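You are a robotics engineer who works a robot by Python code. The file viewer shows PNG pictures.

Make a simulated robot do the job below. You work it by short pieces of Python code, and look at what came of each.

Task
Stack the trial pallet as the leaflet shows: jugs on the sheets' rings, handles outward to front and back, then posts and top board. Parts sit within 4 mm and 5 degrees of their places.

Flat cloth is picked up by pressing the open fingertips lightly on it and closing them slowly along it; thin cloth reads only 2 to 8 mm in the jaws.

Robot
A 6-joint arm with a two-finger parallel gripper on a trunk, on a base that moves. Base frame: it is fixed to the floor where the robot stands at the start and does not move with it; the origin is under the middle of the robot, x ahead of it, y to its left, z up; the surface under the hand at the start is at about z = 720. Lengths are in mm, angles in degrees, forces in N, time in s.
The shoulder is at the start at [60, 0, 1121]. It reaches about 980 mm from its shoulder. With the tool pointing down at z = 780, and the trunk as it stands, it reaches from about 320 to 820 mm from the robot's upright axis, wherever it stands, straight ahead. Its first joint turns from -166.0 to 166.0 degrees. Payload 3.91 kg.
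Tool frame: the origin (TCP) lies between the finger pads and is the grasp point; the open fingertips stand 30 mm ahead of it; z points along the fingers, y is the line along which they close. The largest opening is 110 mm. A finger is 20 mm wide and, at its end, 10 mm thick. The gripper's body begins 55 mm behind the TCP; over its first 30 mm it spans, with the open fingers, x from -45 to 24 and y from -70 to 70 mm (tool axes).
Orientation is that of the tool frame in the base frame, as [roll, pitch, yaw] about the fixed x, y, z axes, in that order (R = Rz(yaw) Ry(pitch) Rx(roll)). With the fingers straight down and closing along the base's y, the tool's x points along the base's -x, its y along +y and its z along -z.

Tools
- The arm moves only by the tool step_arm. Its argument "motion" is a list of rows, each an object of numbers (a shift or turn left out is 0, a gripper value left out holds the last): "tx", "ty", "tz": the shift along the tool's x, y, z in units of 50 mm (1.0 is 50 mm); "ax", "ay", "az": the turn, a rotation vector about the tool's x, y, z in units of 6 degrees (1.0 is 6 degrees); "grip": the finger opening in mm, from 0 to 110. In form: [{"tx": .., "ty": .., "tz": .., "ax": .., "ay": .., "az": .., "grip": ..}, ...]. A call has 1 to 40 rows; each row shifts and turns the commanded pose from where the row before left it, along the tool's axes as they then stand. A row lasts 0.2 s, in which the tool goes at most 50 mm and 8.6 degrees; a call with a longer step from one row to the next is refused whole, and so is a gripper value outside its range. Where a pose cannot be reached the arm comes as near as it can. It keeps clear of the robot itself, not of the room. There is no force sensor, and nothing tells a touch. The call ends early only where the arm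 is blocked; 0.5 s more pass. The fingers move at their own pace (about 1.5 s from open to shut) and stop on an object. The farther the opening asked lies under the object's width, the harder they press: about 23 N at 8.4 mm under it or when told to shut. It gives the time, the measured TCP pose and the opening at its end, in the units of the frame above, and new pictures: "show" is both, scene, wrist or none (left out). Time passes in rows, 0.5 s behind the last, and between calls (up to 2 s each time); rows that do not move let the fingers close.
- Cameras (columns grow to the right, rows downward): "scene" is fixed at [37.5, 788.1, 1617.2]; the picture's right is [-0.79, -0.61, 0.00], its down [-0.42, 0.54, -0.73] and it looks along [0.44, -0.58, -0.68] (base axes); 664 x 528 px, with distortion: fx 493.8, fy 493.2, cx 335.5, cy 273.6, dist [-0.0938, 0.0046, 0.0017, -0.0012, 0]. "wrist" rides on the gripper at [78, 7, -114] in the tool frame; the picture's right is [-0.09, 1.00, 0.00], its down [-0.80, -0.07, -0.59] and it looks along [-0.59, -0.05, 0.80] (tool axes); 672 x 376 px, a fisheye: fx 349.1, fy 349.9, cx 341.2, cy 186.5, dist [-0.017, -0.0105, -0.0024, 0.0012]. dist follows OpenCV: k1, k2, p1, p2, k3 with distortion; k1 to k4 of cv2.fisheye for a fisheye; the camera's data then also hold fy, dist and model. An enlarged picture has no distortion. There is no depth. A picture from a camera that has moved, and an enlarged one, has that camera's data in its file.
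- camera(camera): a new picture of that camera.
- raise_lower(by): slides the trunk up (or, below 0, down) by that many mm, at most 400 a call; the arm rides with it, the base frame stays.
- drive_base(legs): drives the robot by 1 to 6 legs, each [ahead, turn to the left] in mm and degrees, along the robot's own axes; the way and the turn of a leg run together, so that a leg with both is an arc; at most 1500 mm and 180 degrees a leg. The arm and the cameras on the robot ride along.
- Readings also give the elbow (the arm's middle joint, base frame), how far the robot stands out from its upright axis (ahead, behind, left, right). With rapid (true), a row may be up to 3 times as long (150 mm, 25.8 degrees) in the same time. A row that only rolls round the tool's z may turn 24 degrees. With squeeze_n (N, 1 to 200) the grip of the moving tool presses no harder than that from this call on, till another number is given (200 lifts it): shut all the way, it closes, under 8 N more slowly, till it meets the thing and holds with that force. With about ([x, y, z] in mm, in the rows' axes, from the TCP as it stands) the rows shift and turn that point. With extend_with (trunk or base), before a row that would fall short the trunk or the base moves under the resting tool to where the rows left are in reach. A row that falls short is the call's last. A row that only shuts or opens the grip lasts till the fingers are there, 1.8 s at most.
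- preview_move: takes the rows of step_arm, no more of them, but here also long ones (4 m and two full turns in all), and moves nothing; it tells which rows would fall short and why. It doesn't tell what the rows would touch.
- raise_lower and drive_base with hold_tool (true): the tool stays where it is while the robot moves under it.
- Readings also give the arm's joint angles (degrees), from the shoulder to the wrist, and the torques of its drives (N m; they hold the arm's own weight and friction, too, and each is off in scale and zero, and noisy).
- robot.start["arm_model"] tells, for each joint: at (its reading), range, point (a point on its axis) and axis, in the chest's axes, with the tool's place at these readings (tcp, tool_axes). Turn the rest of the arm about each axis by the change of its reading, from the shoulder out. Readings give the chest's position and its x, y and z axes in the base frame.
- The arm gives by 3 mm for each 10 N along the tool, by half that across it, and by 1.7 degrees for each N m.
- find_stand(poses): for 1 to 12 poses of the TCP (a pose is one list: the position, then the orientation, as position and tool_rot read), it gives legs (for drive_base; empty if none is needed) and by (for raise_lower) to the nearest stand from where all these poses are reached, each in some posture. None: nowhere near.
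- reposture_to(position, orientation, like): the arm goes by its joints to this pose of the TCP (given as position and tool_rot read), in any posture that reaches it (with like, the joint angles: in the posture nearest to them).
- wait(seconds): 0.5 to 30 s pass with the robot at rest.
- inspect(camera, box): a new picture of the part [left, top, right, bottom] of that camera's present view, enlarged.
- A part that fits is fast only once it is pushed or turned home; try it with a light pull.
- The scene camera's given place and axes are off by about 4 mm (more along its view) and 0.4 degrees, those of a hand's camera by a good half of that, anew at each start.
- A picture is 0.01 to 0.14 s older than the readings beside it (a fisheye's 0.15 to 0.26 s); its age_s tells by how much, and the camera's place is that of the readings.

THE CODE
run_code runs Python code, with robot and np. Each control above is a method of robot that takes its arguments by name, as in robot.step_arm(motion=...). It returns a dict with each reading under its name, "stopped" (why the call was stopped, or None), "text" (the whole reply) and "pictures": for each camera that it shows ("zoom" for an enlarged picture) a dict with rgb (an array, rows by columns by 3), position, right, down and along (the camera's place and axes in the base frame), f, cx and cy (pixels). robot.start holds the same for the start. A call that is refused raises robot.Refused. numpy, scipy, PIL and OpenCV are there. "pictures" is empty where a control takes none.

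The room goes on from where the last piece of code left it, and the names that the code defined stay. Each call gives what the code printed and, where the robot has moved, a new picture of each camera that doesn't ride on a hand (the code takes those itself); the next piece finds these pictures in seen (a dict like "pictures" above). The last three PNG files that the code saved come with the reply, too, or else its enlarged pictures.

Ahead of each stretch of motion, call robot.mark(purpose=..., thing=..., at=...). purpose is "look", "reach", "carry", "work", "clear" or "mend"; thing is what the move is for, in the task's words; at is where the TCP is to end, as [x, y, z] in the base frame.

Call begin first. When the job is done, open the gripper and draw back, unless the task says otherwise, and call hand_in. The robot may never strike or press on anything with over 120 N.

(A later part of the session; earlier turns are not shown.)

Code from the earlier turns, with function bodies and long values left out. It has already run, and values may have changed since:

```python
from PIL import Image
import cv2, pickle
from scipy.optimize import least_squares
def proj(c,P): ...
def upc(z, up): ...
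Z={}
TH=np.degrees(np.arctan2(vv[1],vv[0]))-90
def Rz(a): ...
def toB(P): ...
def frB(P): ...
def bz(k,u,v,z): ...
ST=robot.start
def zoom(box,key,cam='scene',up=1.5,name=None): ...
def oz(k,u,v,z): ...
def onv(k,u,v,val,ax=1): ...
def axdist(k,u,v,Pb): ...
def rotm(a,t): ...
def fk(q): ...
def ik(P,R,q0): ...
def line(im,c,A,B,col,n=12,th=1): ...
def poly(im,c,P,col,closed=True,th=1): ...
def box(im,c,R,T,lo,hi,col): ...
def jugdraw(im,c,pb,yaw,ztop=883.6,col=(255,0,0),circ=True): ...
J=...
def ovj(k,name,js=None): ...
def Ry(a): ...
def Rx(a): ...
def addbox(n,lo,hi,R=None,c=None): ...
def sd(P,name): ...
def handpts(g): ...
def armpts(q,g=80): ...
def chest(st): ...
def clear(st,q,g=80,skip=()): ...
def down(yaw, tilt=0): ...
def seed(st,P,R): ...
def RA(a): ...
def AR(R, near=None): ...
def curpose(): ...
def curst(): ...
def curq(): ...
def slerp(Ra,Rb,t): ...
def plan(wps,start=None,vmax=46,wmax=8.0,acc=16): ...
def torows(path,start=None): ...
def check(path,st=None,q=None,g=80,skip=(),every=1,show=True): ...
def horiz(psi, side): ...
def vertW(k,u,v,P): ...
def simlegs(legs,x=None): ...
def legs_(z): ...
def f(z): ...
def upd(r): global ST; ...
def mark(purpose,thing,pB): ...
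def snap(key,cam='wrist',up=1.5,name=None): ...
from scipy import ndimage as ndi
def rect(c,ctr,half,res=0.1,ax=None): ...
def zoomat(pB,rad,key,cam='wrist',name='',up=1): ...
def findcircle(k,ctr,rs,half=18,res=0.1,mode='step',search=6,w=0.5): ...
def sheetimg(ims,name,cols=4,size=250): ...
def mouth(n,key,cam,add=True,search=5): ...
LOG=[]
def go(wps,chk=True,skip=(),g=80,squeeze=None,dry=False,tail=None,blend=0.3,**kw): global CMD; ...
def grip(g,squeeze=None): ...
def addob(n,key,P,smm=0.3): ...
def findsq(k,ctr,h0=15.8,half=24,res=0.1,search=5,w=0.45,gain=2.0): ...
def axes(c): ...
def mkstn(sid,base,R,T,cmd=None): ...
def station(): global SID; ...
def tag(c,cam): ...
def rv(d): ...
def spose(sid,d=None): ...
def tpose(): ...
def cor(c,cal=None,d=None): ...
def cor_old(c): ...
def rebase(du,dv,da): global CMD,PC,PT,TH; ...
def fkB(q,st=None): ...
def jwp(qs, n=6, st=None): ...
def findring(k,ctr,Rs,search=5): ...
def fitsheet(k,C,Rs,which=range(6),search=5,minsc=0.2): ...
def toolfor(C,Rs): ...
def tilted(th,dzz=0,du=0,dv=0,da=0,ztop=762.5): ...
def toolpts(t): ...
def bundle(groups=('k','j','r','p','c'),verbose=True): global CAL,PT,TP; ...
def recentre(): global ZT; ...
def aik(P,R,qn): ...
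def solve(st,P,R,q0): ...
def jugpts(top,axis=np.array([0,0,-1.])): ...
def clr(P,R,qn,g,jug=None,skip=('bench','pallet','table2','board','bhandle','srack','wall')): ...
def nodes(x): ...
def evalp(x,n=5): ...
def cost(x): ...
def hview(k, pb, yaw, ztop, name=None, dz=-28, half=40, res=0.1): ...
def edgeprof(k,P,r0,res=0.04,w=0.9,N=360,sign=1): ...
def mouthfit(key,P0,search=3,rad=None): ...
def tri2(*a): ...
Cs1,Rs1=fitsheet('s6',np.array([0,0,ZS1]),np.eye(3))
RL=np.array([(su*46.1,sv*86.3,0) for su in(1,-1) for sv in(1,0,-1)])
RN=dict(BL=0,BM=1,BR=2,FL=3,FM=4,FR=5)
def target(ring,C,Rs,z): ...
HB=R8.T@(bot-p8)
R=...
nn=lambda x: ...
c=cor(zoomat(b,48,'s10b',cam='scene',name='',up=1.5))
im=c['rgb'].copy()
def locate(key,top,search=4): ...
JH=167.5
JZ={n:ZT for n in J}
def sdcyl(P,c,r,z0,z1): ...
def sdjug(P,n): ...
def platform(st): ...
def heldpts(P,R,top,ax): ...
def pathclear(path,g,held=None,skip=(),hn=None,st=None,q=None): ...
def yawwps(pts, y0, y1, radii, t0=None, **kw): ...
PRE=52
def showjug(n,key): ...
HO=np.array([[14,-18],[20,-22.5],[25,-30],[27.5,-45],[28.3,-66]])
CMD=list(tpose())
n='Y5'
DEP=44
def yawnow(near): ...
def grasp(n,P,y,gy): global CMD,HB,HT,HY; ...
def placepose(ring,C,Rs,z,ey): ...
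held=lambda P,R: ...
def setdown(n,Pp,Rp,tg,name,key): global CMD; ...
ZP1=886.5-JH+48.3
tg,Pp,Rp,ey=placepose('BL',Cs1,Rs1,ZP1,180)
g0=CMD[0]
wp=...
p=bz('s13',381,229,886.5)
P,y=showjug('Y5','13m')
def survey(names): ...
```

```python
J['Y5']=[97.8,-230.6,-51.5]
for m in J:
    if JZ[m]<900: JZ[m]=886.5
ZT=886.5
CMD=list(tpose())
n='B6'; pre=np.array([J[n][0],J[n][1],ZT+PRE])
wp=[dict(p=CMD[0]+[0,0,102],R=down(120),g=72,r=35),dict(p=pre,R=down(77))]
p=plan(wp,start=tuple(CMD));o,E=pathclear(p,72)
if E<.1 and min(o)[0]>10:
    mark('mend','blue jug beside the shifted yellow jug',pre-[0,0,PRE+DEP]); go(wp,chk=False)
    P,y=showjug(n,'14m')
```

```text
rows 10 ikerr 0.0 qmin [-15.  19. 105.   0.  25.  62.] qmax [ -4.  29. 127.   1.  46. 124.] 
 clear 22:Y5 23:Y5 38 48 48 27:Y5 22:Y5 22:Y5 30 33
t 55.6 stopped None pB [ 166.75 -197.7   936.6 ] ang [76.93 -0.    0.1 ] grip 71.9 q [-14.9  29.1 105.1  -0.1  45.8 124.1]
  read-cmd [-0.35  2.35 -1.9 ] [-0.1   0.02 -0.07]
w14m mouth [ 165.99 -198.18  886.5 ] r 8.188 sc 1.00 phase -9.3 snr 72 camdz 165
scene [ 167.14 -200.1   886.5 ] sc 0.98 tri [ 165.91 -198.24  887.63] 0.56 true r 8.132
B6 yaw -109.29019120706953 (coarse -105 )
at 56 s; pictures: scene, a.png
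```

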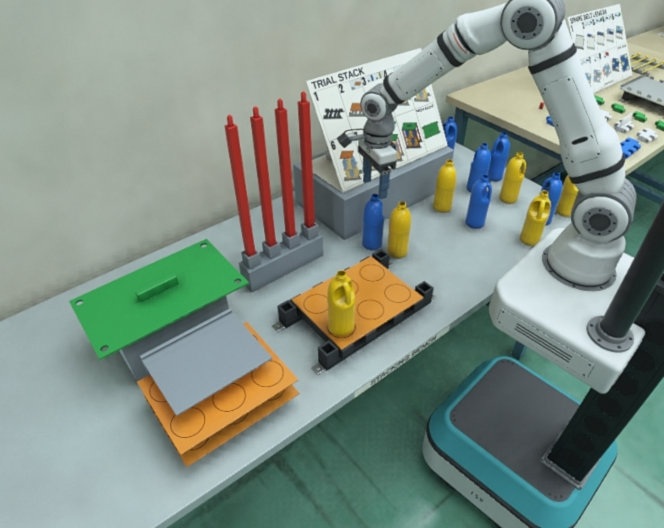

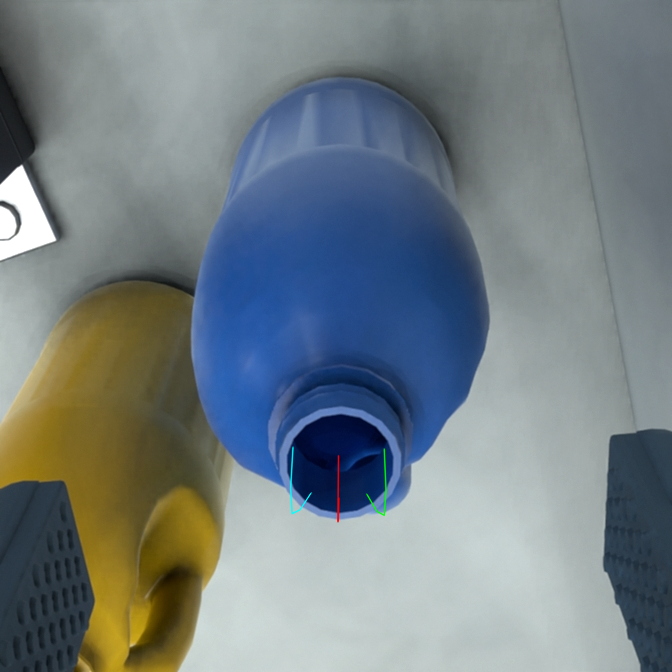

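```python
def hyp(k,P,y,size=420,rad=48):
    c=cor(Z[k]);im=np.ascontiguousarray(np.clip(c['rgb']*1.2,0,255).astype(np.uint8))
    uv=proj(c,frB(P-[0,0,35]))[0]; h=c['f']*rad/np.linalg.norm(frB(P-[0,0,35])-c['position']); s=size/(2*h)
    im=cv2.warpAffine(im,np.array([[s,0,size/2-s*uv[0]],[0,s,size/2-s*uv[1]]]),(size,size),flags=cv2.INTER_CUBIC)
    for dy,col in((0,(255,0,0)),(20,(0,255,0)),(-20,(0,255,255))):
        d=np.array([np.cos(np.radians(y+dy)),np.sin(np.radians(y+dy))]); q=(proj(c,frB(np.c_[P[0]+HO[:,0]*d[0],P[1]+HO[:,0]*d[1],P[2]+HO[:,1]]))-uv)*s+size/2
        cv2.polylines(im,[np.round(q*8).astype(np.int32)],False,col,1,cv2.LINE_AA,3)
    return im
Image.fromarray(np.hstack([hyp(k,P,-89.3) for k in('W13','s13','W1')])).save('a.png')
ims=[hyp('w0jug',np.array([*J[m][:2],ZT]),J[m][2],330) for m in('Y1','B1','Y2','Y3','B2','Y4')]
Image.fromarray(np.vstack([np.hstack(ims[:3]),np.hstack(ims[3:])])).save('b.png')
```

```text
at 56 s; pictures: a.png, b.png
```

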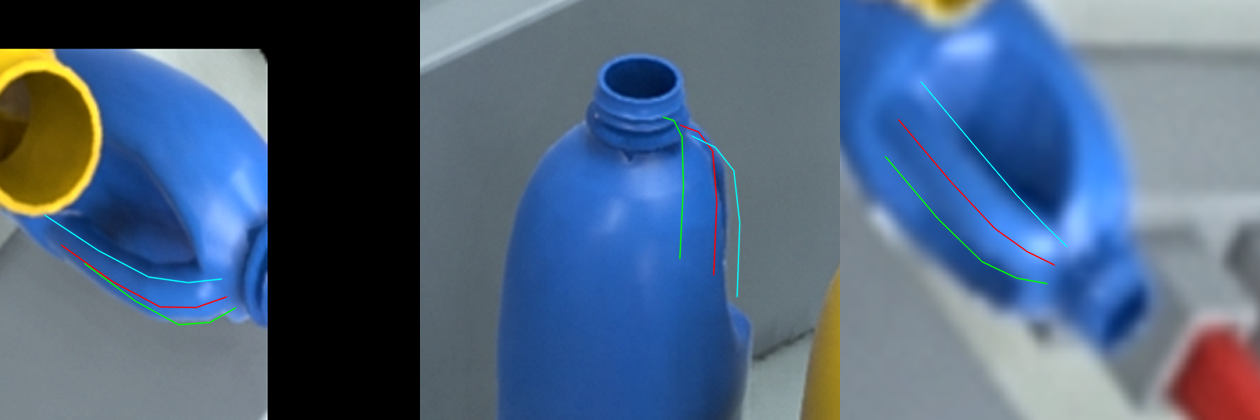

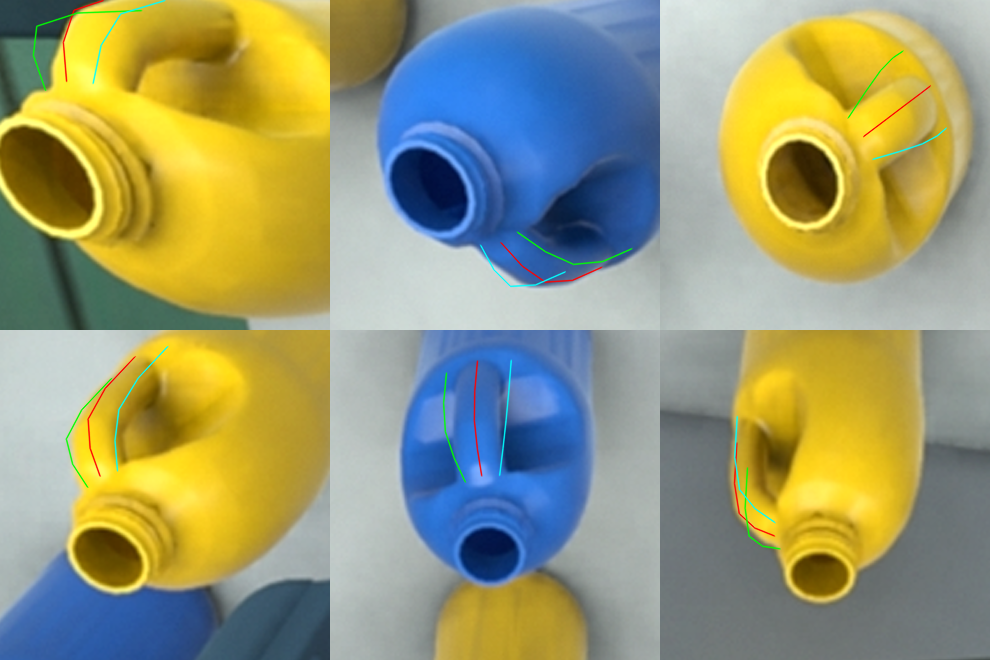

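```python
def present(n):
    c=cor(snap('_w',name='g.png',up=1)); R,T=spose(station()); ok=[]
    for yy in(-14,0,14):
        uv=proj(c,T+R@np.array([20,yy,0]))[0]; px=c['rgb'][int(uv[1])-3:int(uv[1])+4,int(uv[0])-3:int(uv[0])+4].reshape(-1,3).mean(0)
        ok.append(px[2]>px[0]*1.4 if n[0]=='B' else px[0]>px[2]*1.6)
    return all(ok)
def grasp(n,P,y,gy,g=None,dep=DEP):
    global CMD,HB,HT,HY
    J[n]=[P[0],P[1],y]; CMD=list(tpose()); G=np.array([P[0],P[1],ZT-dep])
    w=[dict(p=G+[0,0,dep+24],R=down(gy),v=30,r=15),dict(p=G,R=down(gy),v=26)]
    if g: w[0]['g']=g
    go(w,chk=False)
    pt,Rt=tpose(); HB=Rt.T@(np.array([P[0],P[1],ZT-JH])-pt); HT=Rt.T@(np.array([P[0],P[1],ZT])-pt); print('  HB',HB); HB[1]*=0.5; HT[1]=0
    HY=Rt.T@np.array([np.cos(np.radians(y)),np.sin(np.radians(y)),0])
    if not present(n): CMD=list(tpose()); raise Exception('jug not between the fingers')
    r=grip(44,squeeze=14); CMD=list(tpose()); snap('_g',name='g.png',up=1)
    if not 51<r['grip_width']<59: raise Exception('odd width')
def placepose(ring,C,Rs,z,ey):
    tg=target(ring,C,Rs,z); want=0 if ring[0]=='B' else 180
    R=down(ey); d=R@HY; err=(want-np.degrees(np.arctan2(d[1],d[0]))+180)%360-180; assert abs(err)<16
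    R=down(ey+err); return tg,tg-R@HB,R,ey+err
Pq=np.array([166.1,-198.6,ZT])
grasp('B6',Pq,-89.3,80,g=68)
tg,Pp,Rp,ey=placepose('BM',Cs1,Rs1,ZP1,180);print(tg,Pp,ey)
g0=CMD[0]
wp=[dict(p=g0+[0,3,78],R=CMD[1],r=35,v=35),dict(p=(105,-95,Pp[2]+36),R=down(125),r=70),dict(p=Pp+[10,-15,32],R=Rp,r=25),dict(p=Pp+[0,0,12],R=Rp,v=20)]
p=plan(wp,start=tuple(CMD));o,E=pathclear(p,56,held,hn=n,skip=('bench',))
```

```text
t 57.0 stopped None pB [ 166.32 -202.33  843.8 ] ang [80.23  0.    0.  ] grip 67.8 q [-14.5  38.2 107.5   0.   34.4 120.4]
  read-cmd [ 0.22 -3.73  1.3 ] [0.   0.   0.23]
  HB [  3.81  -0.39 124.83]
t 58.1 stopped None pB [ 166.5  -202.19  843.6 ] ang [80.23  0.1   0.1 ] grip 55.3 q [-14.5  38.2 107.4   0.   34.5 120.4]
[ 45.9   -1.16 767.3 ] [ 49.69  -1.67 892.13] 169.49816572811883
rows 17 ikerr 0.0 qmin [-40.  29. 104.  -0.  36.  56.] qmax [-15.  37. 107.   0.  45. 121.] 
 clear 8:Y5 9:Y5 19:Y5 21:Y5 28:Y5 27:pallet 27:pallet 28:pallet 28:pallet 28:pallet 28:pallet 27:pallet 26:pallet 25:pallet 22:pallet 13:pallet 5:pallet
at 58 s; pictures: scene, g.png
```

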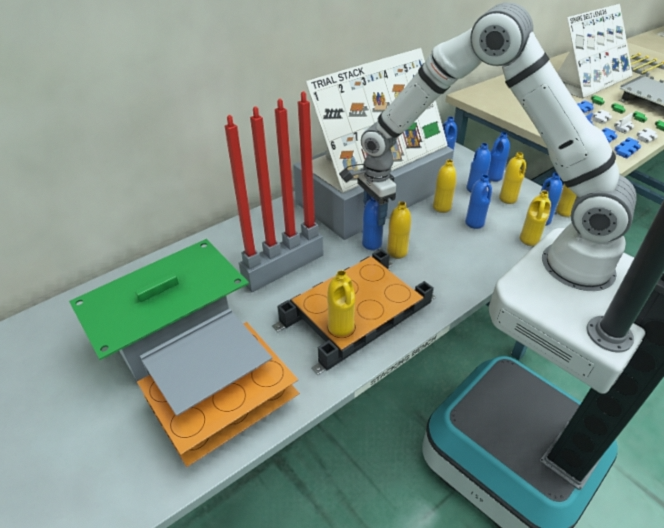

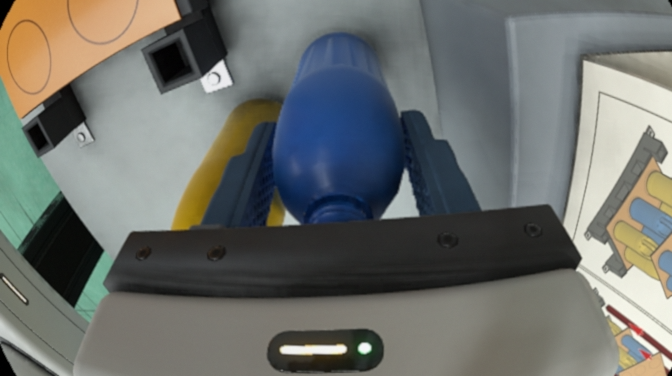

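```python
def fuse(b):
    global CMD
    Pt,Rt_=LOG[-1][:2]; p,R=tpose(); CMD=[Pt+b*(p-Pt),slerp(Rt_,R,b)]; return p,R
def setdown(n,Pp,Rp,tg,name,key,rise=DEP+PRE,g=69):
    global CMD
    p,R=fuse(0.65); print('  hover',p+R@HB-tg)
    go([dict(p=Pp+[0,0,3],R=Rp,v=8,r=2),dict(p=Pp,R=Rp,v=4)],chk=False)
    p,R=fuse(0.6); e=p+R@HB-tg; print('  down',e)
    if np.hypot(*e[:2])>2.0:
        go([dict(p=CMD[0]-0.8*np.r_[e[:2],0],R=Rp,v=4)],chk=False); p,R=fuse(0.6); print('  corrected',p+R@HB-tg)
    mark('clear',name,Pp+[0,0,rise]); grip(g); print('  after opening',tpose()[0]-Pp)
    go([dict(p=np.r_[CMD[0][:2],Pp[2]+rise],R=Rp,v=36)],chk=False)
    top=np.r_[tg[:2],tg[2]+JH]; P,ph=locate(key,top)
    J[n]=[P[0],P[1],0];JZ[n]=P[2]; print(n,'PLACED err vs target',(P-top),'yaw err %.1f'%ph); return P
wp[-1]['p']=Pp+[0,0,9]
mark('carry','blue jug',Pp)
go(wp,chk=False)
setdown('B6',Pp,Rp,tg,'blue jug','15m')
zoomat((0,0,840),190,'s15',cam='scene',name='b.png',up=1.5);
```

```text
t 62.0 stopped None pB [ 49.4    0.22 901.9 ] ang [169.43   0.     0.1 ] grip 55.5 q [-40.2  33.6 103.8  -0.1  42.5  56.9]
  read-cmd [-0.29  1.89  0.77] [-0.02 -0.1  -0.07]
  hover [0.18 1.41 9.29]
t 62.8 stopped None pB [ 49.15  -0.46 890.5 ] ang [169.23  -0.1    0.2 ] grip 55.5 q [-40.2  34.6 104.1  -0.1  41.1  57. ]
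  read-cmd [-0.53  1.21 -1.63] [ 0.06 -0.22 -0.27]
  down [-0.01  1.68 -0.74]
t 63.6 stopped None pB [ 49.03  -0.8  890.2 ] ang [169.23  -0.1    0.2 ] grip 69.7 q [-40.2  34.6 104.2  -0.1  41.1  56.9]
  after opening [-0.38  1.48 -0.89]
t 65.0 stopped None pB [ 49.37  -3.91 987.9 ] ang [169.23  -0.1    0.2 ] grip 69.7 q [-40.   25.8 101.   -0.1  53.   56.7]
  read-cmd [-0.14 -3.15 -0.23] [ 0.06 -0.22 -0.27]
w15m mouth [ 49.84   0.24 934.8 ] r 8.309 sc 0.99 phase 0.1 snr 75 camdz 169
scene [ 48.24   0.13 934.8 ] sc 0.99 tri [ 49.55  -0.17 934.15] 0.65 true r 8.341
B6 PLACED err vs target [ 3.64  0.99 -0.65] yaw err 0.1
at 65 s; pictures: scene, b.png
```

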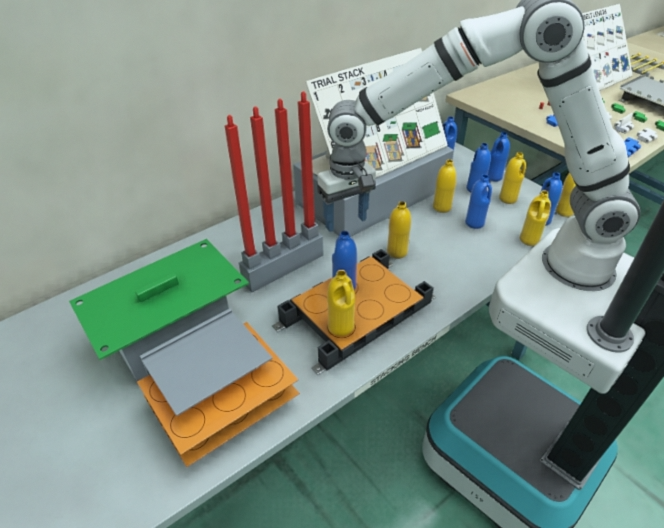

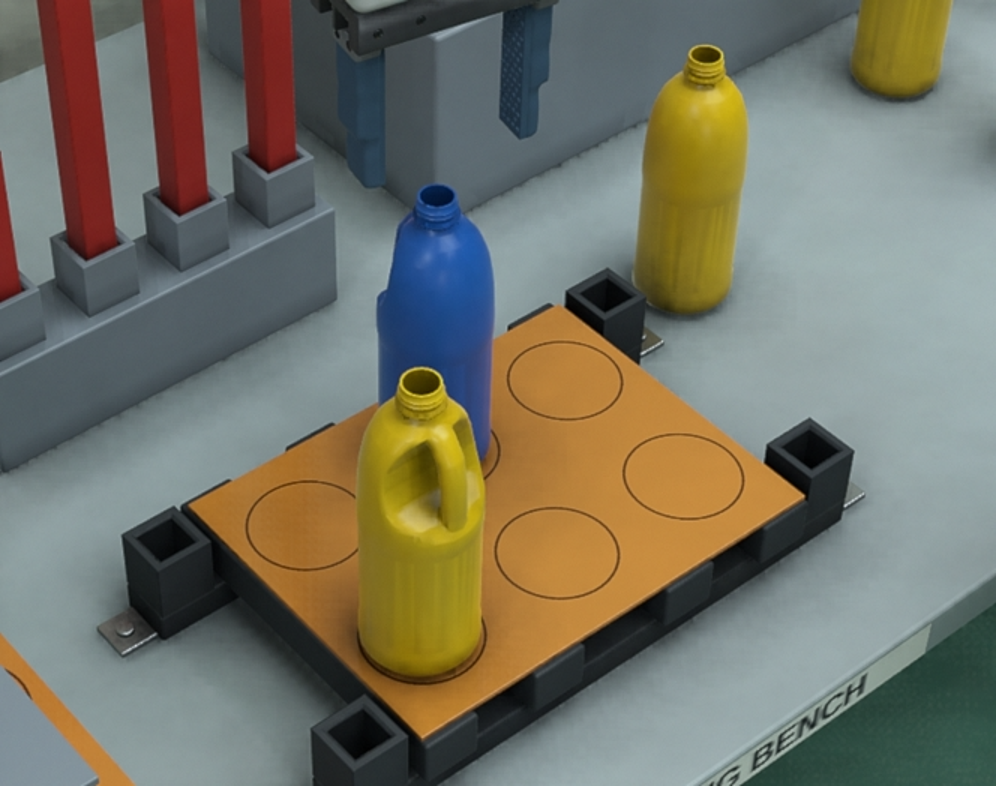

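```python
for i in(2,4,5,0):
    p=Cs1+Rs1@RL[i]; zoomat(p,45,'w15r%d'%i,name=''); P_,r,s_=findring('w15r%d'%i,p,np.eye(3)); print(i,P_-p,r,s_)
zoomat((46,0,790),60,'w15f',name='a.png',up=1.5)
def jugmodel(im,c,top,col,ax=np.array([0,0,-1.])):
    a=np.linspace(0,2*np.pi,60)
    for r,d in((11.6,10.5),(28.2,52),(29,157),(27,164.5)): poly(im,c,frB(top+d*ax+np.stack([r*np.cos(a),r*np.sin(a),0*a],1)),col)
c=cor(upc(Z['_g'],3));im=c['rgb'].copy();R,T=spose(Z['_g']['stn']);p=toB(T);R=Rz(-TH)@R
jugmodel(im,c,p+R@np.array([3.8,0,-42.7]),(255,0,0));jugmodel(im,c,p+R@np.array([0,0,-42.7]),(0,255,0))
Image.fromarray(im[50:750,700:1350]).save('b.png')
```

```text
2 [ 0.22 -0.13  0.  ] 30.853039662351165 0.7516775739208608
Traceback (most recent call last):
  File "code73", line 3, in <module>
    p=Cs1+Rs1@RL[i]; zoomat(p,45,'w15r%d'%i,name=''); P_,r,s_=findring('w15r%d'%i,p,np.eye(3)); print(i,P_-p,r,s_)
                     ~~~~~~^^^^^^^^^^^^^^^^^^^^^^^^^
  File "code22", line 15, in zoomat
    return zoom(b,key,cam,up=up,name=name)
  File "code13", line 6, in zoom
    z=robot.inspect(camera=cam,box=[int(b) for b in box])['pictures']['zoom']
      ~~~~~~~~~~~~~^^^^^^^^^^^^^^^^^^^^^^^^^^^^^^^^^^^^^^
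Refused: -4 is not a number from 0 to 376
at 65 s; pictures: 242_zoom.png
```

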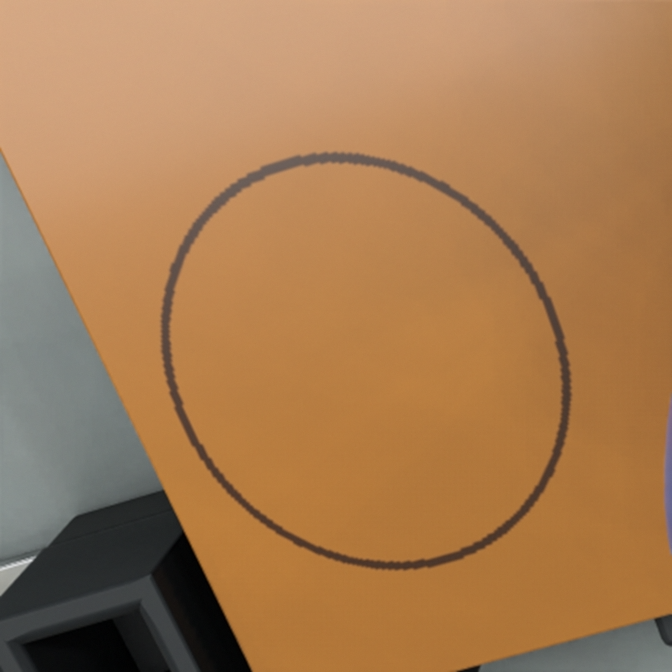

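```python
def jugmodel(im,c,top,col,ax=np.array([0,0,-1.])):
    a=np.linspace(0,2*np.pi,60)
    for r,d in((11.6,10.5),(28.2,52),(29,157),(27,164.5)): poly(im,c,frB(top+d*ax+np.stack([r*np.cos(a),r*np.sin(a),0*a],1)),col)
c=cor(zoomat((46,0,800),65,'w15f',name='',up=1.3));im=c['rgb'].copy();jugmodel(im,c,np.array([49.6,0,934.5]),(255,0,0));Image.fromarray(im).save('a.png')
c=cor(upc(Z['_g'],3));im=c['rgb'].copy();R,T=spose(Z['_g']['stn']);p=toB(T);R=Rz(-TH)@R
jugmodel(im,c,p+R@np.array([3.8,0,-42.7]),(255,0,0));jugmodel(im,c,p+R@np.array([0,0,-42.7]),(0,255,0))
Image.fromarray(im[50:750,700:1350]).save('b.png')
```

```text
at 65 s; pictures: a.png, b.png
```

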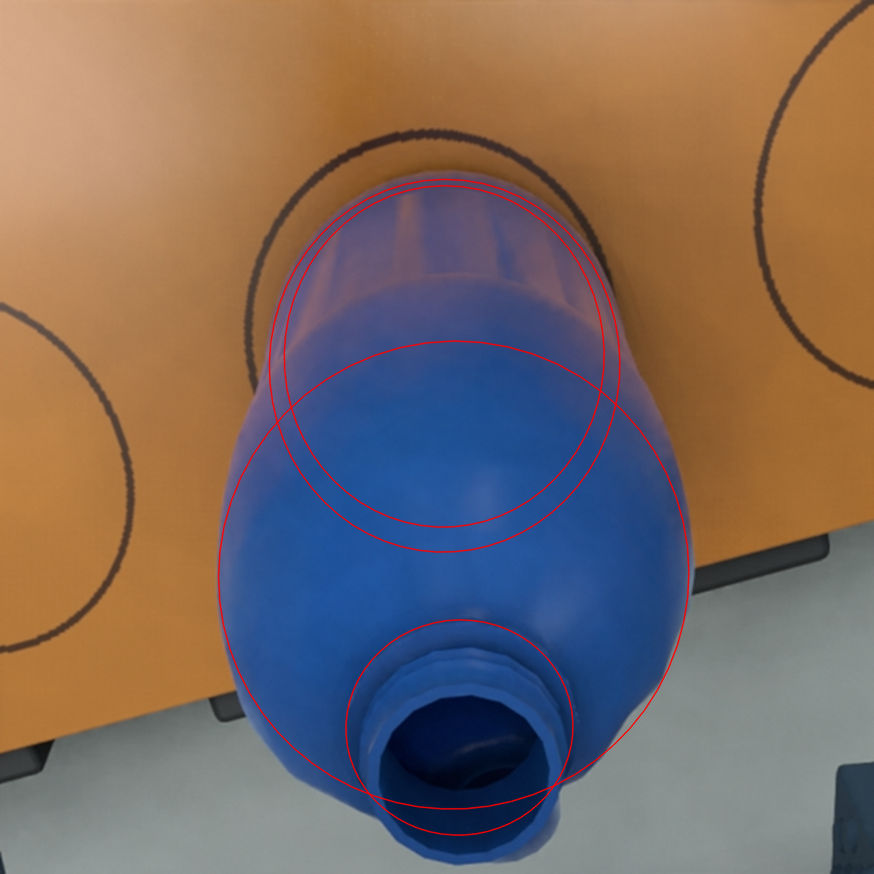

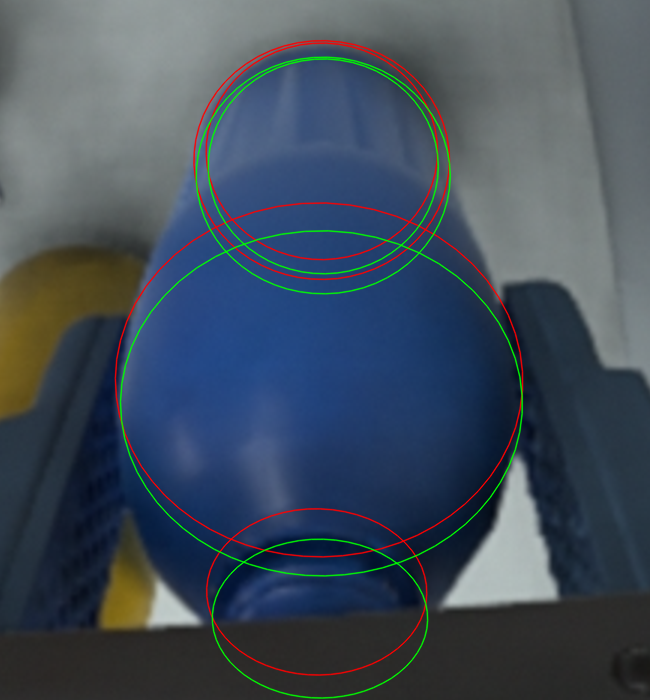

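```python
def footfit(key,bot,colr,h=7.0,search=5,arc=70,draw=None):
    """circle of the foot's outline, on the plane h above the sole; returns sole centre"""
    c=cor(Z[key]); cam=toB(c['position']); ctr=np.array(bot,float)+[0,0,h]
    a0=np.arctan2(cam[1]-ctr[1],cam[0]-ctr[0]); a=a0+np.radians(np.linspace(-arc,arc,71))
    rgb=ndi.gaussian_filter(c['rgb'].astype(float),(1,1,0))+8; L=np.log(rgb)
    F=(L[...,2]-L[...,0]) if colr=='B' else (L[...,1]-L[...,2]+1.5*(L[...,1]-L[...,0]))
    def prof(ctr,w):
        rr=np.arange(29.3-w,29.3+w,.1); X=np.stack([ctr[0]+np.outer(np.cos(a),rr),ctr[1]+np.outer(np.sin(a),rr),ctr[2]+np.zeros((len(a),len(rr)))],-1)
        uv=proj(c,frB(X.reshape(-1,3))); G=ndi.map_coordinates(F,[uv[:,1],uv[:,0]],order=1,mode='nearest').reshape(len(a),-1)
        D=-ndi.gaussian_filter1d(G,2,axis=1,order=1); i=D.argmax(1); return X[np.arange(len(a)),i],D.max(1)
    for w in(search,2.0):
        X,wt=prof(ctr,w)
        s=least_squares(lambda z:np.r_[np.hypot(X[:,0]-z[0],X[:,1]-z[1])-z[2],(z[2]-RF)*FW],[ctr[0],ctr[1],RF],loss='cauchy',f_scale=.25); ctr[:2]=s.x[:2]
    inl=np.mean(np.abs(s.fun[:-1])<.35)
    if draw:
        im=np.ascontiguousarray(c['rgb']).copy()
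        for uv in proj(c,frB(X)): cv2.circle(im,(int(round(uv[0])),int(round(uv[1]))),1,(255,0,0),-1)
        Image.fromarray(im).save(draw)
    return ctr-[0,0,h],s.x[2],inl
RF=29.3;FW=0.01
zoomat((48,0,772),40,'w15f2',name='')
for h in(3,5,7,10): print(h,footfit('w15f2',(49.6,0,767.3),'B',h,draw='a.png'))
P_,r,s_=findring('w15f2',Cs1+Rs1@RL[1],np.eye(3));print(P_,r,s_,Cs1+Rs1@RL[1])
for k,n_,P0,in(('w12mh','Y',(89.0,-314.2,719.5)),('w14mh','B',(166.2,-198.6,719.5))):
    for h in(5,8): print(k,h,footfit(k,P0,n_,h))
```

```text
3 (array([ 50.38,   0.09, 767.3 ]), np.float64(29.93335378477295), np.float64(0.9154929577464789))
5 (array([ 49.99,   0.2 , 767.3 ]), np.float64(29.789088487232057), np.float64(0.9154929577464789))
7 (array([ 49.56,   0.31, 767.3 ]), np.float64(29.636442807732212), np.float64(0.9154929577464789))
10 (array([ 48.91,   0.46, 767.3 ]), np.float64(29.384420701910706), np.float64(0.9295774647887324))
[ 46.21  -1.27 767.  ] 30.91495246429247 0.3719336644187654 [ 45.77  -1.94 767.  ]
w12mh 5 (array([  89.56, -316.28,  719.5 ]), np.float64(29.71751340259742), np.float64(0.971830985915493))
w12mh 8 (array([  89.25, -315.56,  719.5 ]), np.float64(29.40932049874635), np.float64(0.9859154929577465))
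w14mh 5 (array([ 165.61, -198.47,  719.5 ]), np.float64(29.11007993857956), np.float64(0.8450704225352113))
w14mh 8 (array([ 165.81, -197.84,  719.5 ]), np.float64(28.868355048090162), np.float64(0.8309859154929577))
at 65 s; pictures: a.png
```

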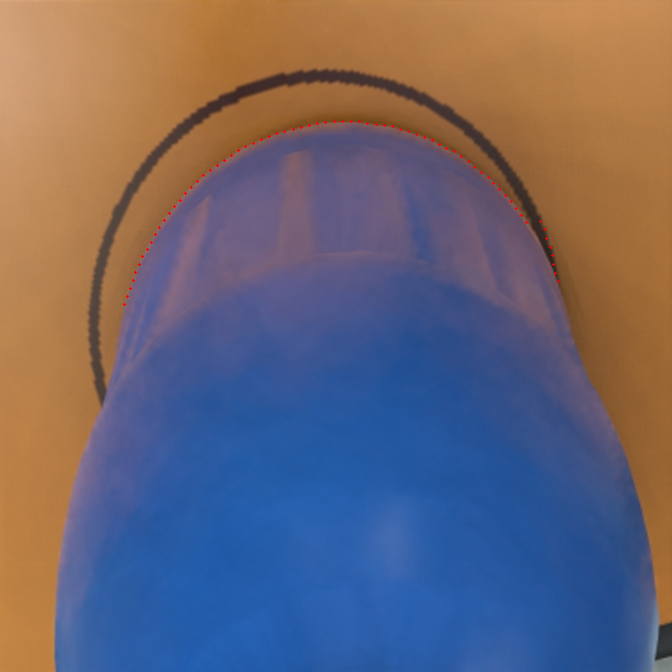

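```python
RF=29.45;FW=3.0
def ringarc(key,ctr,search=5,arc=80):
    c=cor(Z[key]); cam=toB(c['position']); ctr=np.array(ctr,float)
    a0=np.arctan2(cam[1]-ctr[1],cam[0]-ctr[0]); a=a0+np.radians(np.linspace(-arc,arc,81))
    F=np.log(ndi.gaussian_filter(c['rgb'][...,0].astype(float),1)+8)
    for w in(search,2.0):
        rr=np.arange(30.7-w-1.2,30.7+w+1.2,.1); X=np.stack([ctr[0]+np.outer(np.cos(a),rr),ctr[1]+np.outer(np.sin(a),rr),ctr[2]+np.zeros((len(a),len(rr)))],-1)
        uv=proj(c,frB(X.reshape(-1,3))); G=ndi.gaussian_filter1d(ndi.map_coordinates(F,[uv[:,1],uv[:,0]],order=1,mode='nearest').reshape(len(a),-1),2,axis=1)
        D=np.minimum(G[:,:-24],G[:,24:])-G[:,12:-12]; i=D.argmax(1); ok=D.max(1)>.15; Y=X[np.arange(len(a)),i+12][ok]
        if ok.sum()<12: return None,0
        s=least_squares(lambda z:np.hypot(Y[:,0]-z[0],Y[:,1]-z[1])-30.75,ctr[:2],loss='cauchy',f_scale=.25); ctr[:2]=s.x
    return ctr,np.sum(np.abs(s.fun)<.35)/81
print(ringarc('w15f2',Cs1+Rs1@RL[1]),footfit('w15f2',(49.6,0,767.3),'B',8))
def inhand(n,key,draw=None):
    global HB
    p,R=tpose(); b=p+R@HB; zoomat(b+[0,0,5],42,key,name='')
    f,r,inl=footfit(key,b,n[0],8,draw=draw); print('  foot in hand',R.T@(f-p),'r %.2f inl %.2f'%(r,inl))
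    if inl>.5 and np.linalg.norm(f-b)<5: HB=R.T@(f-p)
    return p+R@HB
def ringerr(n,key,ringc,tg,draw=None):
    f=inhand(n,key,draw); rc,inl=ringarc(key,ringc); off=np.zeros(3)
    if rc is not None and inl>.4 and np.linalg.norm(rc-ringc)<3: off=rc-ringc
    print('  ring seen',None if rc is None else rc-ringc,'inl %.2f'%inl); return f-tg-off,off
def setdown(n,Pp,Rp,tg,ringc,name,key,rise=DEP+PRE,g=69):
    global CMD
    p,R=fuse(0.65); e,off=ringerr(n,'wh'+key,ringc,tg); print('  hover',e)
    Pp=tg+0.7*off-Rp@HB
    go([dict(p=Pp+[0,0,3],R=Rp,v=8,r=2),dict(p=Pp+[0,0,.3],R=Rp,v=4)],chk=False)
    p,R=fuse(0.6); e,off=ringerr(n,'wd'+key,ringc,tg,draw='f.png'); print('  down',e)
    if np.hypot(*e[:2])>2.0:
        go([dict(p=CMD[0]-0.8*np.r_[e[:2],-1],R=Rp,v=4)],chk=False); p,R=fuse(0.6); e,off=ringerr(n,'wd'+key,ringc,tg,draw='f.png'); print('  corrected',e)
    mark('clear',name,Pp+[0,0,rise]); grip(g)
    go([dict(p=np.r_[CMD[0][:2],Pp[2]+rise],R=Rp,v=36)],chk=False)
    top=np.r_[tg[:2],tg[2]+JH]; P,ph=locate(key,top)
    zoomat(tg+[0,0,5],42,'wf'+key,name=''); f,r,inl=footfit('wf'+key,np.r_[P[:2],tg[2]],n[0],8); rc,ri=ringarc('wf'+key,ringc)
    J[n]=[P[0],P[1],0];JZ[n]=P[2]; print(n,'PLACED mouth-target',(P-top),'yaw err %.1f'%ph,'| foot-ring',None if rc is None else (f-rc)[:2],'inl %.2f %.2f'%(inl,ri),'target-ring',(tg-ringc)[:2]); return P
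ringc=Cs1+Rs1@RL[1]
mark('mend','blue jug on the back middle ring',(46,-1,890))
fuse(0.4)
G=np.array([49.3,0.0,767.3+JH-DEP])
go([dict(p=G+[0,0,40],R=Rp,v=34,r=15),dict(p=G,R=Rp,v=22)],chk=False)
p,R=fuse(0.5);HB=R.T@(np.array([49.3,0.2,767.3])-p);print(HB)
assert present('B6')
grip(44,squeeze=14)
e,off=ringerr('B6','w16',ringc,tg,draw='f.png');print(e)
```

```text
(array([ 46.02,  -1.26, 767.  ]), np.float64(0.9506172839506173)) (array([ 49.24,   0.37, 767.3 ]), np.float64(29.466431861559432), np.float64(0.9154929577464789))
t 66.5 stopped None pB [ 50.28   0.84 888.6 ] ang [169.23  -0.1    0.2 ] grip 69.7 q [-40.2  35.  103.8  -0.1  41.1  57. ]
  read-cmd [ 0.98  0.84 -2.2 ] [ 0.06 -0.22 -0.27]
[  1.55  -1.01 122.1 ]
t 67.8 stopped None pB [ 51.61   1.27 889.1 ] ang [169.23  -0.1    0.2 ] grip 55.4 q [-40.2  34.9 103.8  -0.1  41.2  57. ]
  foot in hand [  4.18  -0.01 122.1 ] r 27.93 inl 0.97
  ring seen [-0.26 -0.19  0.  ] inl 0.88
[1.62 2.76 0.14]
at 68 s; pictures: scene, g.png, f.png
```

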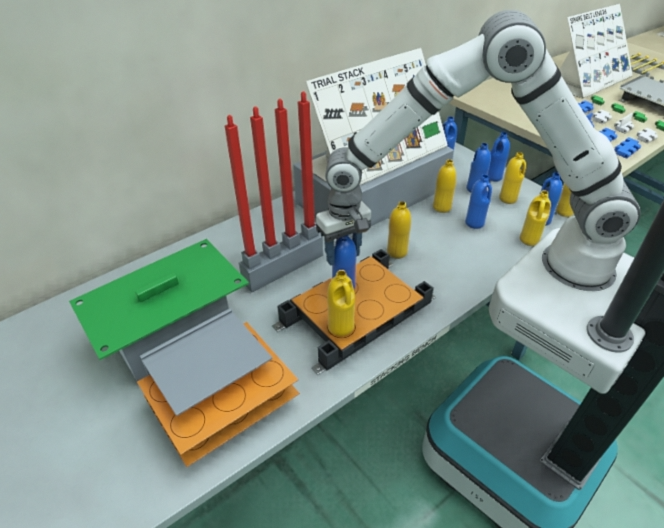

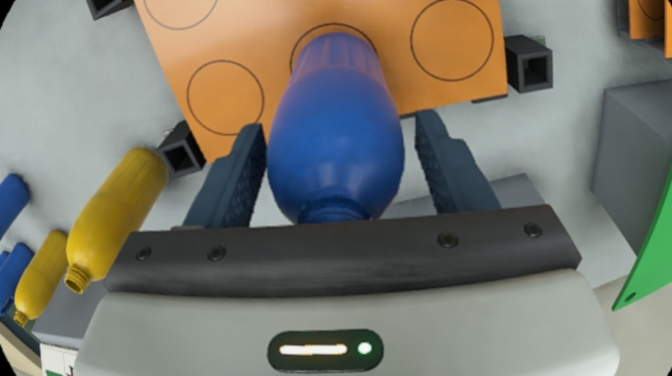

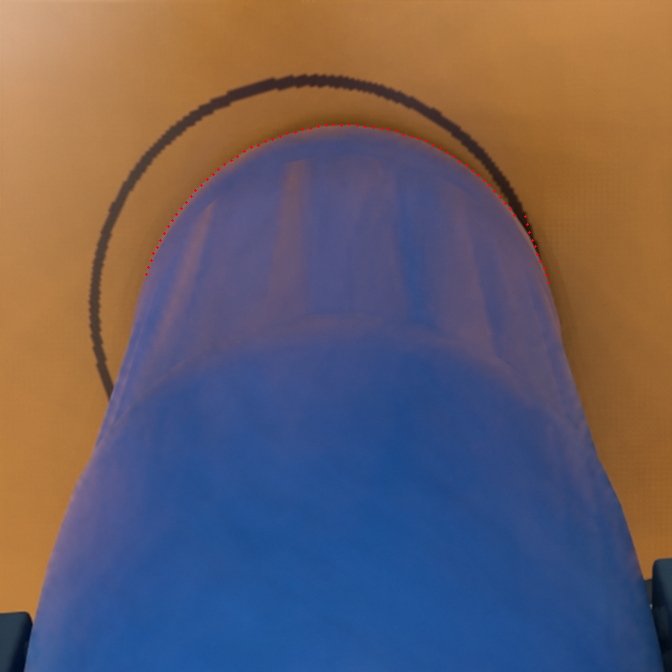

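```python
def footfit(key,bot,colr,h=8.0,search=5,arc=70,draw=None,ydir=None):
    c=cor(Z[key]); cam=toB(c['position']); ctr=np.array(bot,float)+[0,0,h]
    a0=np.arctan2(cam[1]-ctr[1],cam[0]-ctr[0]); a=a0+np.radians(np.linspace(-arc,arc,71))
    rgb=ndi.gaussian_filter(c['rgb'].astype(float),(1,1,0))+8; L=np.log(rgb)
    F=(L[...,2]-L[...,0]) if colr=='B' else (L[...,1]-L[...,2]+1.5*(L[...,1]-L[...,0]))
    yd=np.array([0,1.]) if ydir is None else nn(np.array(ydir)[:2]); xd=np.array([yd[1],-yd[0]]); sq=1.0 if ydir is None else 0.95
    for w in(search,2.0):
        D2=np.stack([np.cos(a),np.sin(a)],1); r0=RF/np.hypot(D2@xd,D2@yd/sq)
        rr=r0[:,None]+np.arange(-w,w,.1); X=np.stack([ctr[0]+D2[:,:1]*rr,ctr[1]+D2[:,1:]*rr,ctr[2]+0*rr],-1)
        uv=proj(c,frB(X.reshape(-1,3))); G=ndi.map_coordinates(F,[uv[:,1],uv[:,0]],order=1,mode='nearest').reshape(len(a),-1)
        D=-ndi.gaussian_filter1d(G,2,axis=1,order=1); X=X[np.arange(len(a)),D.argmax(1)]
        s=least_squares(lambda z:np.r_[np.hypot((X[:,:2]-z[:2])@xd,(X[:,:2]-z[:2])@yd/z[2])-RF,(z[2]-1)*(1 if ydir is not None else 100)],[ctr[0],ctr[1],sq],loss='cauchy',f_scale=.25); ctr[:2]=s.x[:2]; sq=s.x[2]
    inl=np.mean(np.abs(s.fun[:-1])<.35)
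    if draw:
        im=np.ascontiguousarray(c['rgb']).copy()
        for uv in proj(c,frB(X)): cv2.circle(im,(int(round(uv[0])),int(round(uv[1]))),1,(255,0,0),-1)
        Image.fromarray(im).save(draw)
    return ctr-[0,0,h],sq,inl
def inhand(n,key,draw=None):
    global HB
    p,R=tpose(); b=p+R@HB; zoomat(b+[0,0,5],42,key,name='')
    f,r,inl=footfit(key,b,n[0],8,draw=draw,ydir=R[:,1]); print('  foot in hand',R.T@(f-p),'squash %.3f inl %.2f'%(r,inl))
    if inl>.5 and np.linalg.norm(f-b)<5: HB=R.T@(f-p)
    return p+R@HB
e,off=ringerr('B6','w16',ringc,tg);print(e)
print(footfit('w15f2',(49.6,0,767.3),'B',8,ydir=Rp[:,1]))
```

```text
foot in hand [  2.71  -0.07 122.1 ] squash 0.963 inl 0.94
  ring seen [-0.26 -0.2   0.  ] inl 0.88
[3.05 2.43 0.14]
(array([ 49.25,   0.39, 767.3 ]), np.float64(1.0017753363266588), np.float64(0.9154929577464789))
at 68 s; pictures: 257_zoom.png
```

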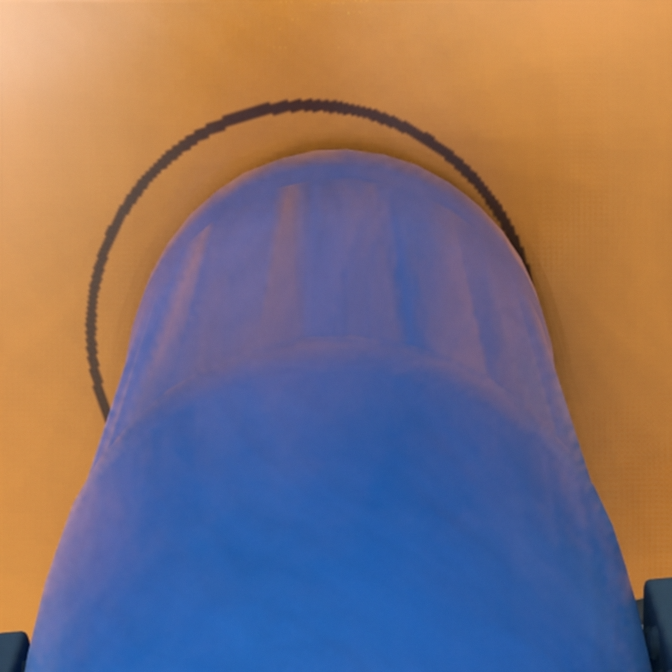

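```python
p,R=tpose(); CMD=[CMD[0]+0.6*(p-CMD[0]),CMD[1]]
z0=p[2]; Pn=np.r_[p[:2]-e[:2],z0+0.5]
go([dict(p=np.r_[CMD[0][:2],z0+4.5],R=Rp,v=5,r=1),dict(p=Pn+[0,0,4],R=Rp,v=5,r=1),dict(p=Pn,R=Rp,v=4)],chk=False)
fuse(.6); e,off=ringerr('B6','w17',ringc,tg,draw='f.png');print(e)
def release(n,tg,ringc,name,key,rise=DEP+PRE,g=69):
    mark('clear',name,CMD[0]+[0,0,rise]); grip(g)
    go([dict(p=CMD[0]+[0,0,rise],R=CMD[1],v=36)],chk=False)
    top=np.r_[tg[:2],tg[2]+JH]; P,ph=locate(key,top)
    zoomat(tg+[0,0,5],42,'wf'+key,name=''); f,r,inl=footfit('wf'+key,np.r_[P[:2],tg[2]],n[0],8,draw='f.png'); rc,ri=ringarc('wf'+key,ringc)
    J[n]=[P[0],P[1],0];JZ[n]=P[2]; print(n,'PLACED mouth-target',(P-top),'yaw err %.1f'%ph,'| foot-ring',None if rc is None else (f-rc)[:2],'inl %.2f %.2f'%(inl,ri),'target-ring',(tg-ringc)[:2]); return P
if np.hypot(*e[:2])<1.8: release('B6',tg,ringc,'blue jug','17m')
```

```text
t 68.8 stopped None pB [ 48.51  -1.64 889.5 ] ang [169.63   0.2   -0.  ] grip 55.4 q [-40.3  34.5 104.5  -0.2  41.1  56.8]
  read-cmd [ 0.51  0.16 -0.55] [-0.2   0.04  0.13]
  foot in hand [  2.7   -0.12 122.1 ] squash 0.961 inl 1.00
  ring seen [0.24 0.79 0.  ] inl 0.99
[-0.96 -1.11  0.33]
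t 69.3 stopped None pB [ 48.44  -1.77 889.6 ] ang [169.63   0.1    0.1 ] grip 69.4 q [-40.3  34.5 104.5  -0.2  41.1  56.8]
t 70.8 stopped None pB [ 45.75  -1.29 986.2 ] ang [169.63   0.1    0.1 ] grip 69.4 q [-40.4  26.1 100.9  -0.1  53.1  56.9]
  read-cmd [-2.2   0.4   0.34] [-0.05 -0.1   0.06]
w17m mouth [ 44.91  -1.65 934.8 ] r 8.214 sc 0.99 phase 0.2 snr 60 camdz 166
scene [ 44.56  -1.53 934.8 ] sc 0.99 tri [ 44.96  -1.74 934.49] 0.10 true r 8.230
B6 PLACED mouth-target [-0.94 -0.58 -0.31] yaw err 0.2 | foot-ring [-0.5   0.11] inl 0.99 1.00 target-ring [0.13 0.78]
at 71 s; pictures: scene, f.png
```

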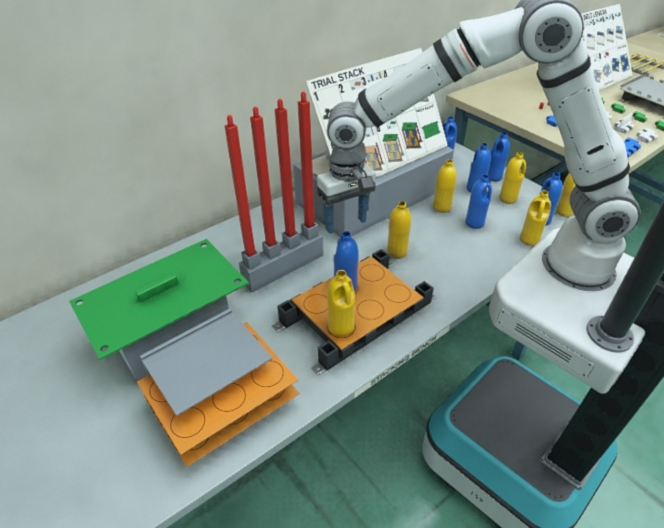

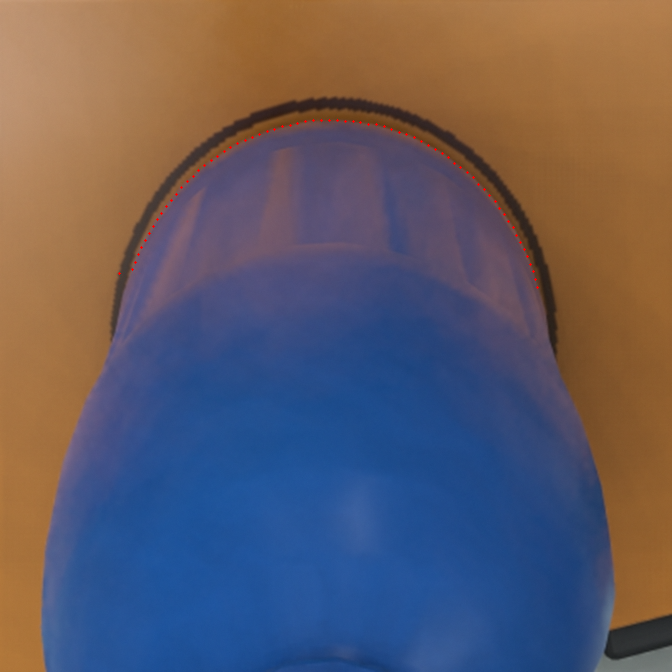

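```python
def reach(n,gy,name,key,via=None,g=72,minc=14):
    global P,y
    pre=np.array([J[n][0],J[n][1],ZT+PRE]); fuse(0.35)
    y0=np.degrees(np.arctan2(CMD[1][1,0],CMD[1][0,0])); y0=y0+360*(y0<-20)
    pts=(via or [])+[pre]; wp=yawwps(pts,y0,gy,[90]*len(pts)); wp[0]['g']=g
    p=plan(wp,start=tuple(CMD)); o,E=pathclear(p,g)
    assert E<.1 and min(o)[0]>=minc
    mark('reach',name,pre-[0,0,PRE+DEP]); go(wp,chk=False)
    P,y=showjug(n,key); fuse(0.4)
def grasp(n,P,y,gy,g=None,dep=DEP,key='_gf'):
    global CMD,HB,HT,HY
    J[n]=[P[0],P[1],y]; G=np.array([P[0],P[1],ZT-dep])
    w=[dict(p=G+[0,0,dep+24],R=down(gy),v=30,r=15),dict(p=G,R=down(gy),v=26)]
    if g: w[0]['g']=g
    go(w,chk=False)
    pt,Rt=fuse(0.35); HB=Rt.T@(np.array([P[0],P[1],ZT-JH])-pt); HT=Rt.T@(np.array([P[0],P[1],ZT])-pt); print('  HB',HB); HB[1]*=0.5; HT[1]=0
    HY=Rt.T@np.array([np.cos(np.radians(y)),np.sin(np.radians(y)),0])
    if not present(n): raise Exception('jug not between the fingers')
    r=grip(44,squeeze=14)
    if not 51<r['grip_width']<59: raise Exception('odd width')
    inhand(n,key)
def carry(n,wp,Pp,Rp,tg,ringc,name,key,minc=10,skip=()):
    global CMD
    p=plan(wp,start=tuple(CMD)); o,E=pathclear(p,56,held,hn=n,skip=('bench',)+skip)
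    assert E<.1 and min(c for c,m in o if m not in('pallet','deck'))>=minc and min(o[:-3])[0]>=minc
    mark('carry',name,Pp); go(wp,chk=False)
    p,R=fuse(0.65); e,off=ringerr(n,'wh'+key,ringc,tg); print('  hover',e)
    Pp=tg+0.7*off-Rp@HB
    go([dict(p=Pp+[0,0,3],R=Rp,v=8,r=2),dict(p=Pp+[0,0,.3],R=Rp,v=4)],chk=False)
    p,R=fuse(0.6); e,off=ringerr(n,'wd'+key,ringc,tg,draw='f.png'); print('  down',e)
    if np.hypot(*e[:2])>2.0:
        go([dict(p=CMD[0]-0.8*np.r_[e[:2],-1],R=Rp,v=4)],chk=False); p,R=fuse(0.6); e,off=ringerr(n,'wd'+key,ringc,tg,draw='f.png'); print('  corrected',e)
        assert np.hypot(*e[:2])<2.3
    return release(n,tg,ringc,name,key)
reach('Y5',128.5,'yellow jug','18m',via=[(75,-130,990)])
```

```text
rows 8 ikerr 0.0 qmin [-39.  19. 102.  -0.  40.  58.] qmax [-14.  26. 119.   0.  53.  72.] 
 clear 26:B6 21:B6 38 72 63 41 33 33
t 73.0 stopped None pB [  95.79 -230.14  938.2 ] ang [128.73   0.    -0.1 ] grip 72.5 q [-14.3  20.5 119.5   0.   39.9  71.7]
  read-cmd [-2.01  0.46 -0.3 ] [0.08 0.06 0.23]
w18m mouth [  97.52 -231.06  886.5 ] r 8.223 sc 0.99 phase 8.3 snr 37 camdz 167
scene [  98.01 -230.55  886.5 ] sc 0.99 tri [  97.74 -230.77  886.57] 0.35 true r 8.220
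Y5 yaw -51.70590221423269 (coarse -51.5 )
at 73 s; pictures: scene, a.png
```

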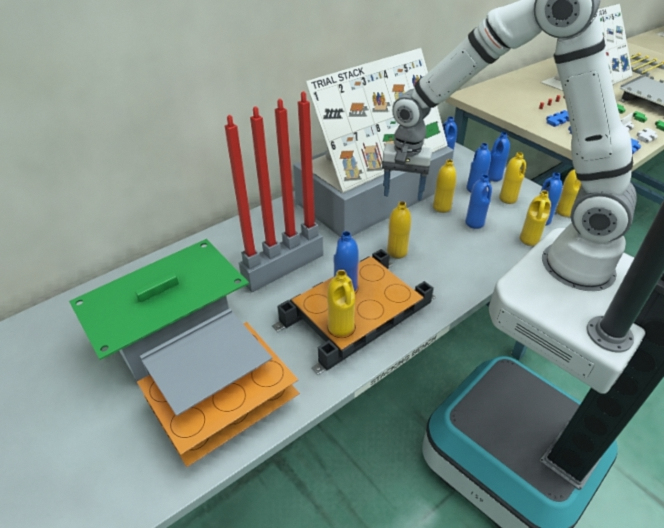

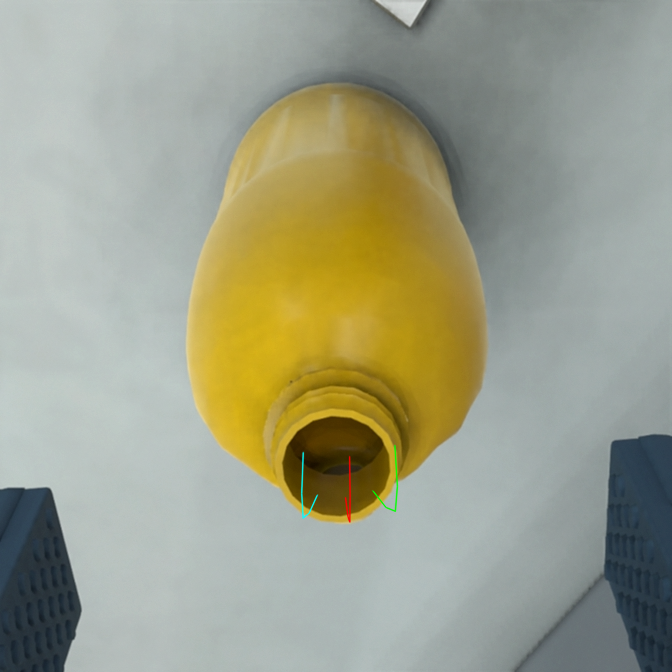

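```python
n='Y5'
grasp(n,P,y,y+180)
tg,Pp,Rp,ey=placepose('BR',Cs1,Rs1,ZP1,180); ringc=Cs1+Rs1@RL[RN['BR']]
g0=CMD[0]
wp=[dict(p=g0+[0,0,82],R=down(140),r=30,v=35),dict(p=Pp+[6,-18,36],R=Rp,r=25),dict(p=Pp+[0,0,9],R=Rp,v=20)]
carry(n,wp,Pp,Rp,tg,ringc,'yellow jug','19m')
reach('Y4',105,'yellow jug','20m',via=[(90,-250,985)])
```

```text
t 74.3 stopped None pB [  99.12 -232.01  843.1 ] ang [128.33   0.     0.1 ] grip 72.5 q [-14.   31.8 121.3  -0.2  26.9  72. ]
  read-cmd [ 1.39 -1.24  0.6 ] [-0.08 -0.06  0.04]
  HB [  1.48  -0.42 124.15]
t 75.5 stopped None pB [  99.13 -231.59  844.8 ] ang [128.33   0.1    0.1 ] grip 55.0 q [-14.   31.7 121.2  -0.2  27.1  72. ]
  foot in hand [  0.71  -0.22 124.15] squash 0.984 inl 0.75
rows 11 ikerr 0.0 qmin [-33.  22. 116.  -0.  28.  38.] qmax [-14.  30. 121.   0.  40.  70.] 
 clear 36 37 37 32 27:pallet 28:pallet 29:pallet 29:pallet 24:pallet 11:pallet 2:pallet
Traceback (most recent call last):
  File "code80", line 7, in <module>
    carry(n,wp,Pp,Rp,tg,ringc,'yellow jug','19m')
    ~~~~~^^^^^^^^^^^^^^^^^^^^^^^^^^^^^^^^^^^^^^^^
  File "code79", line 26, in carry
    assert E<.1 and min(c for c,m in o if m not in('pallet','deck'))>=minc and min(o[:-3])[0]>=minc
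                    ~~~^^^^^^^^^^^^^^^^^^^^^^^^^^^^^^^^^^^^^^^^^^^^^
ValueError: min() iterable argument is empty
at 76 s; pictures: scene, g.png
```

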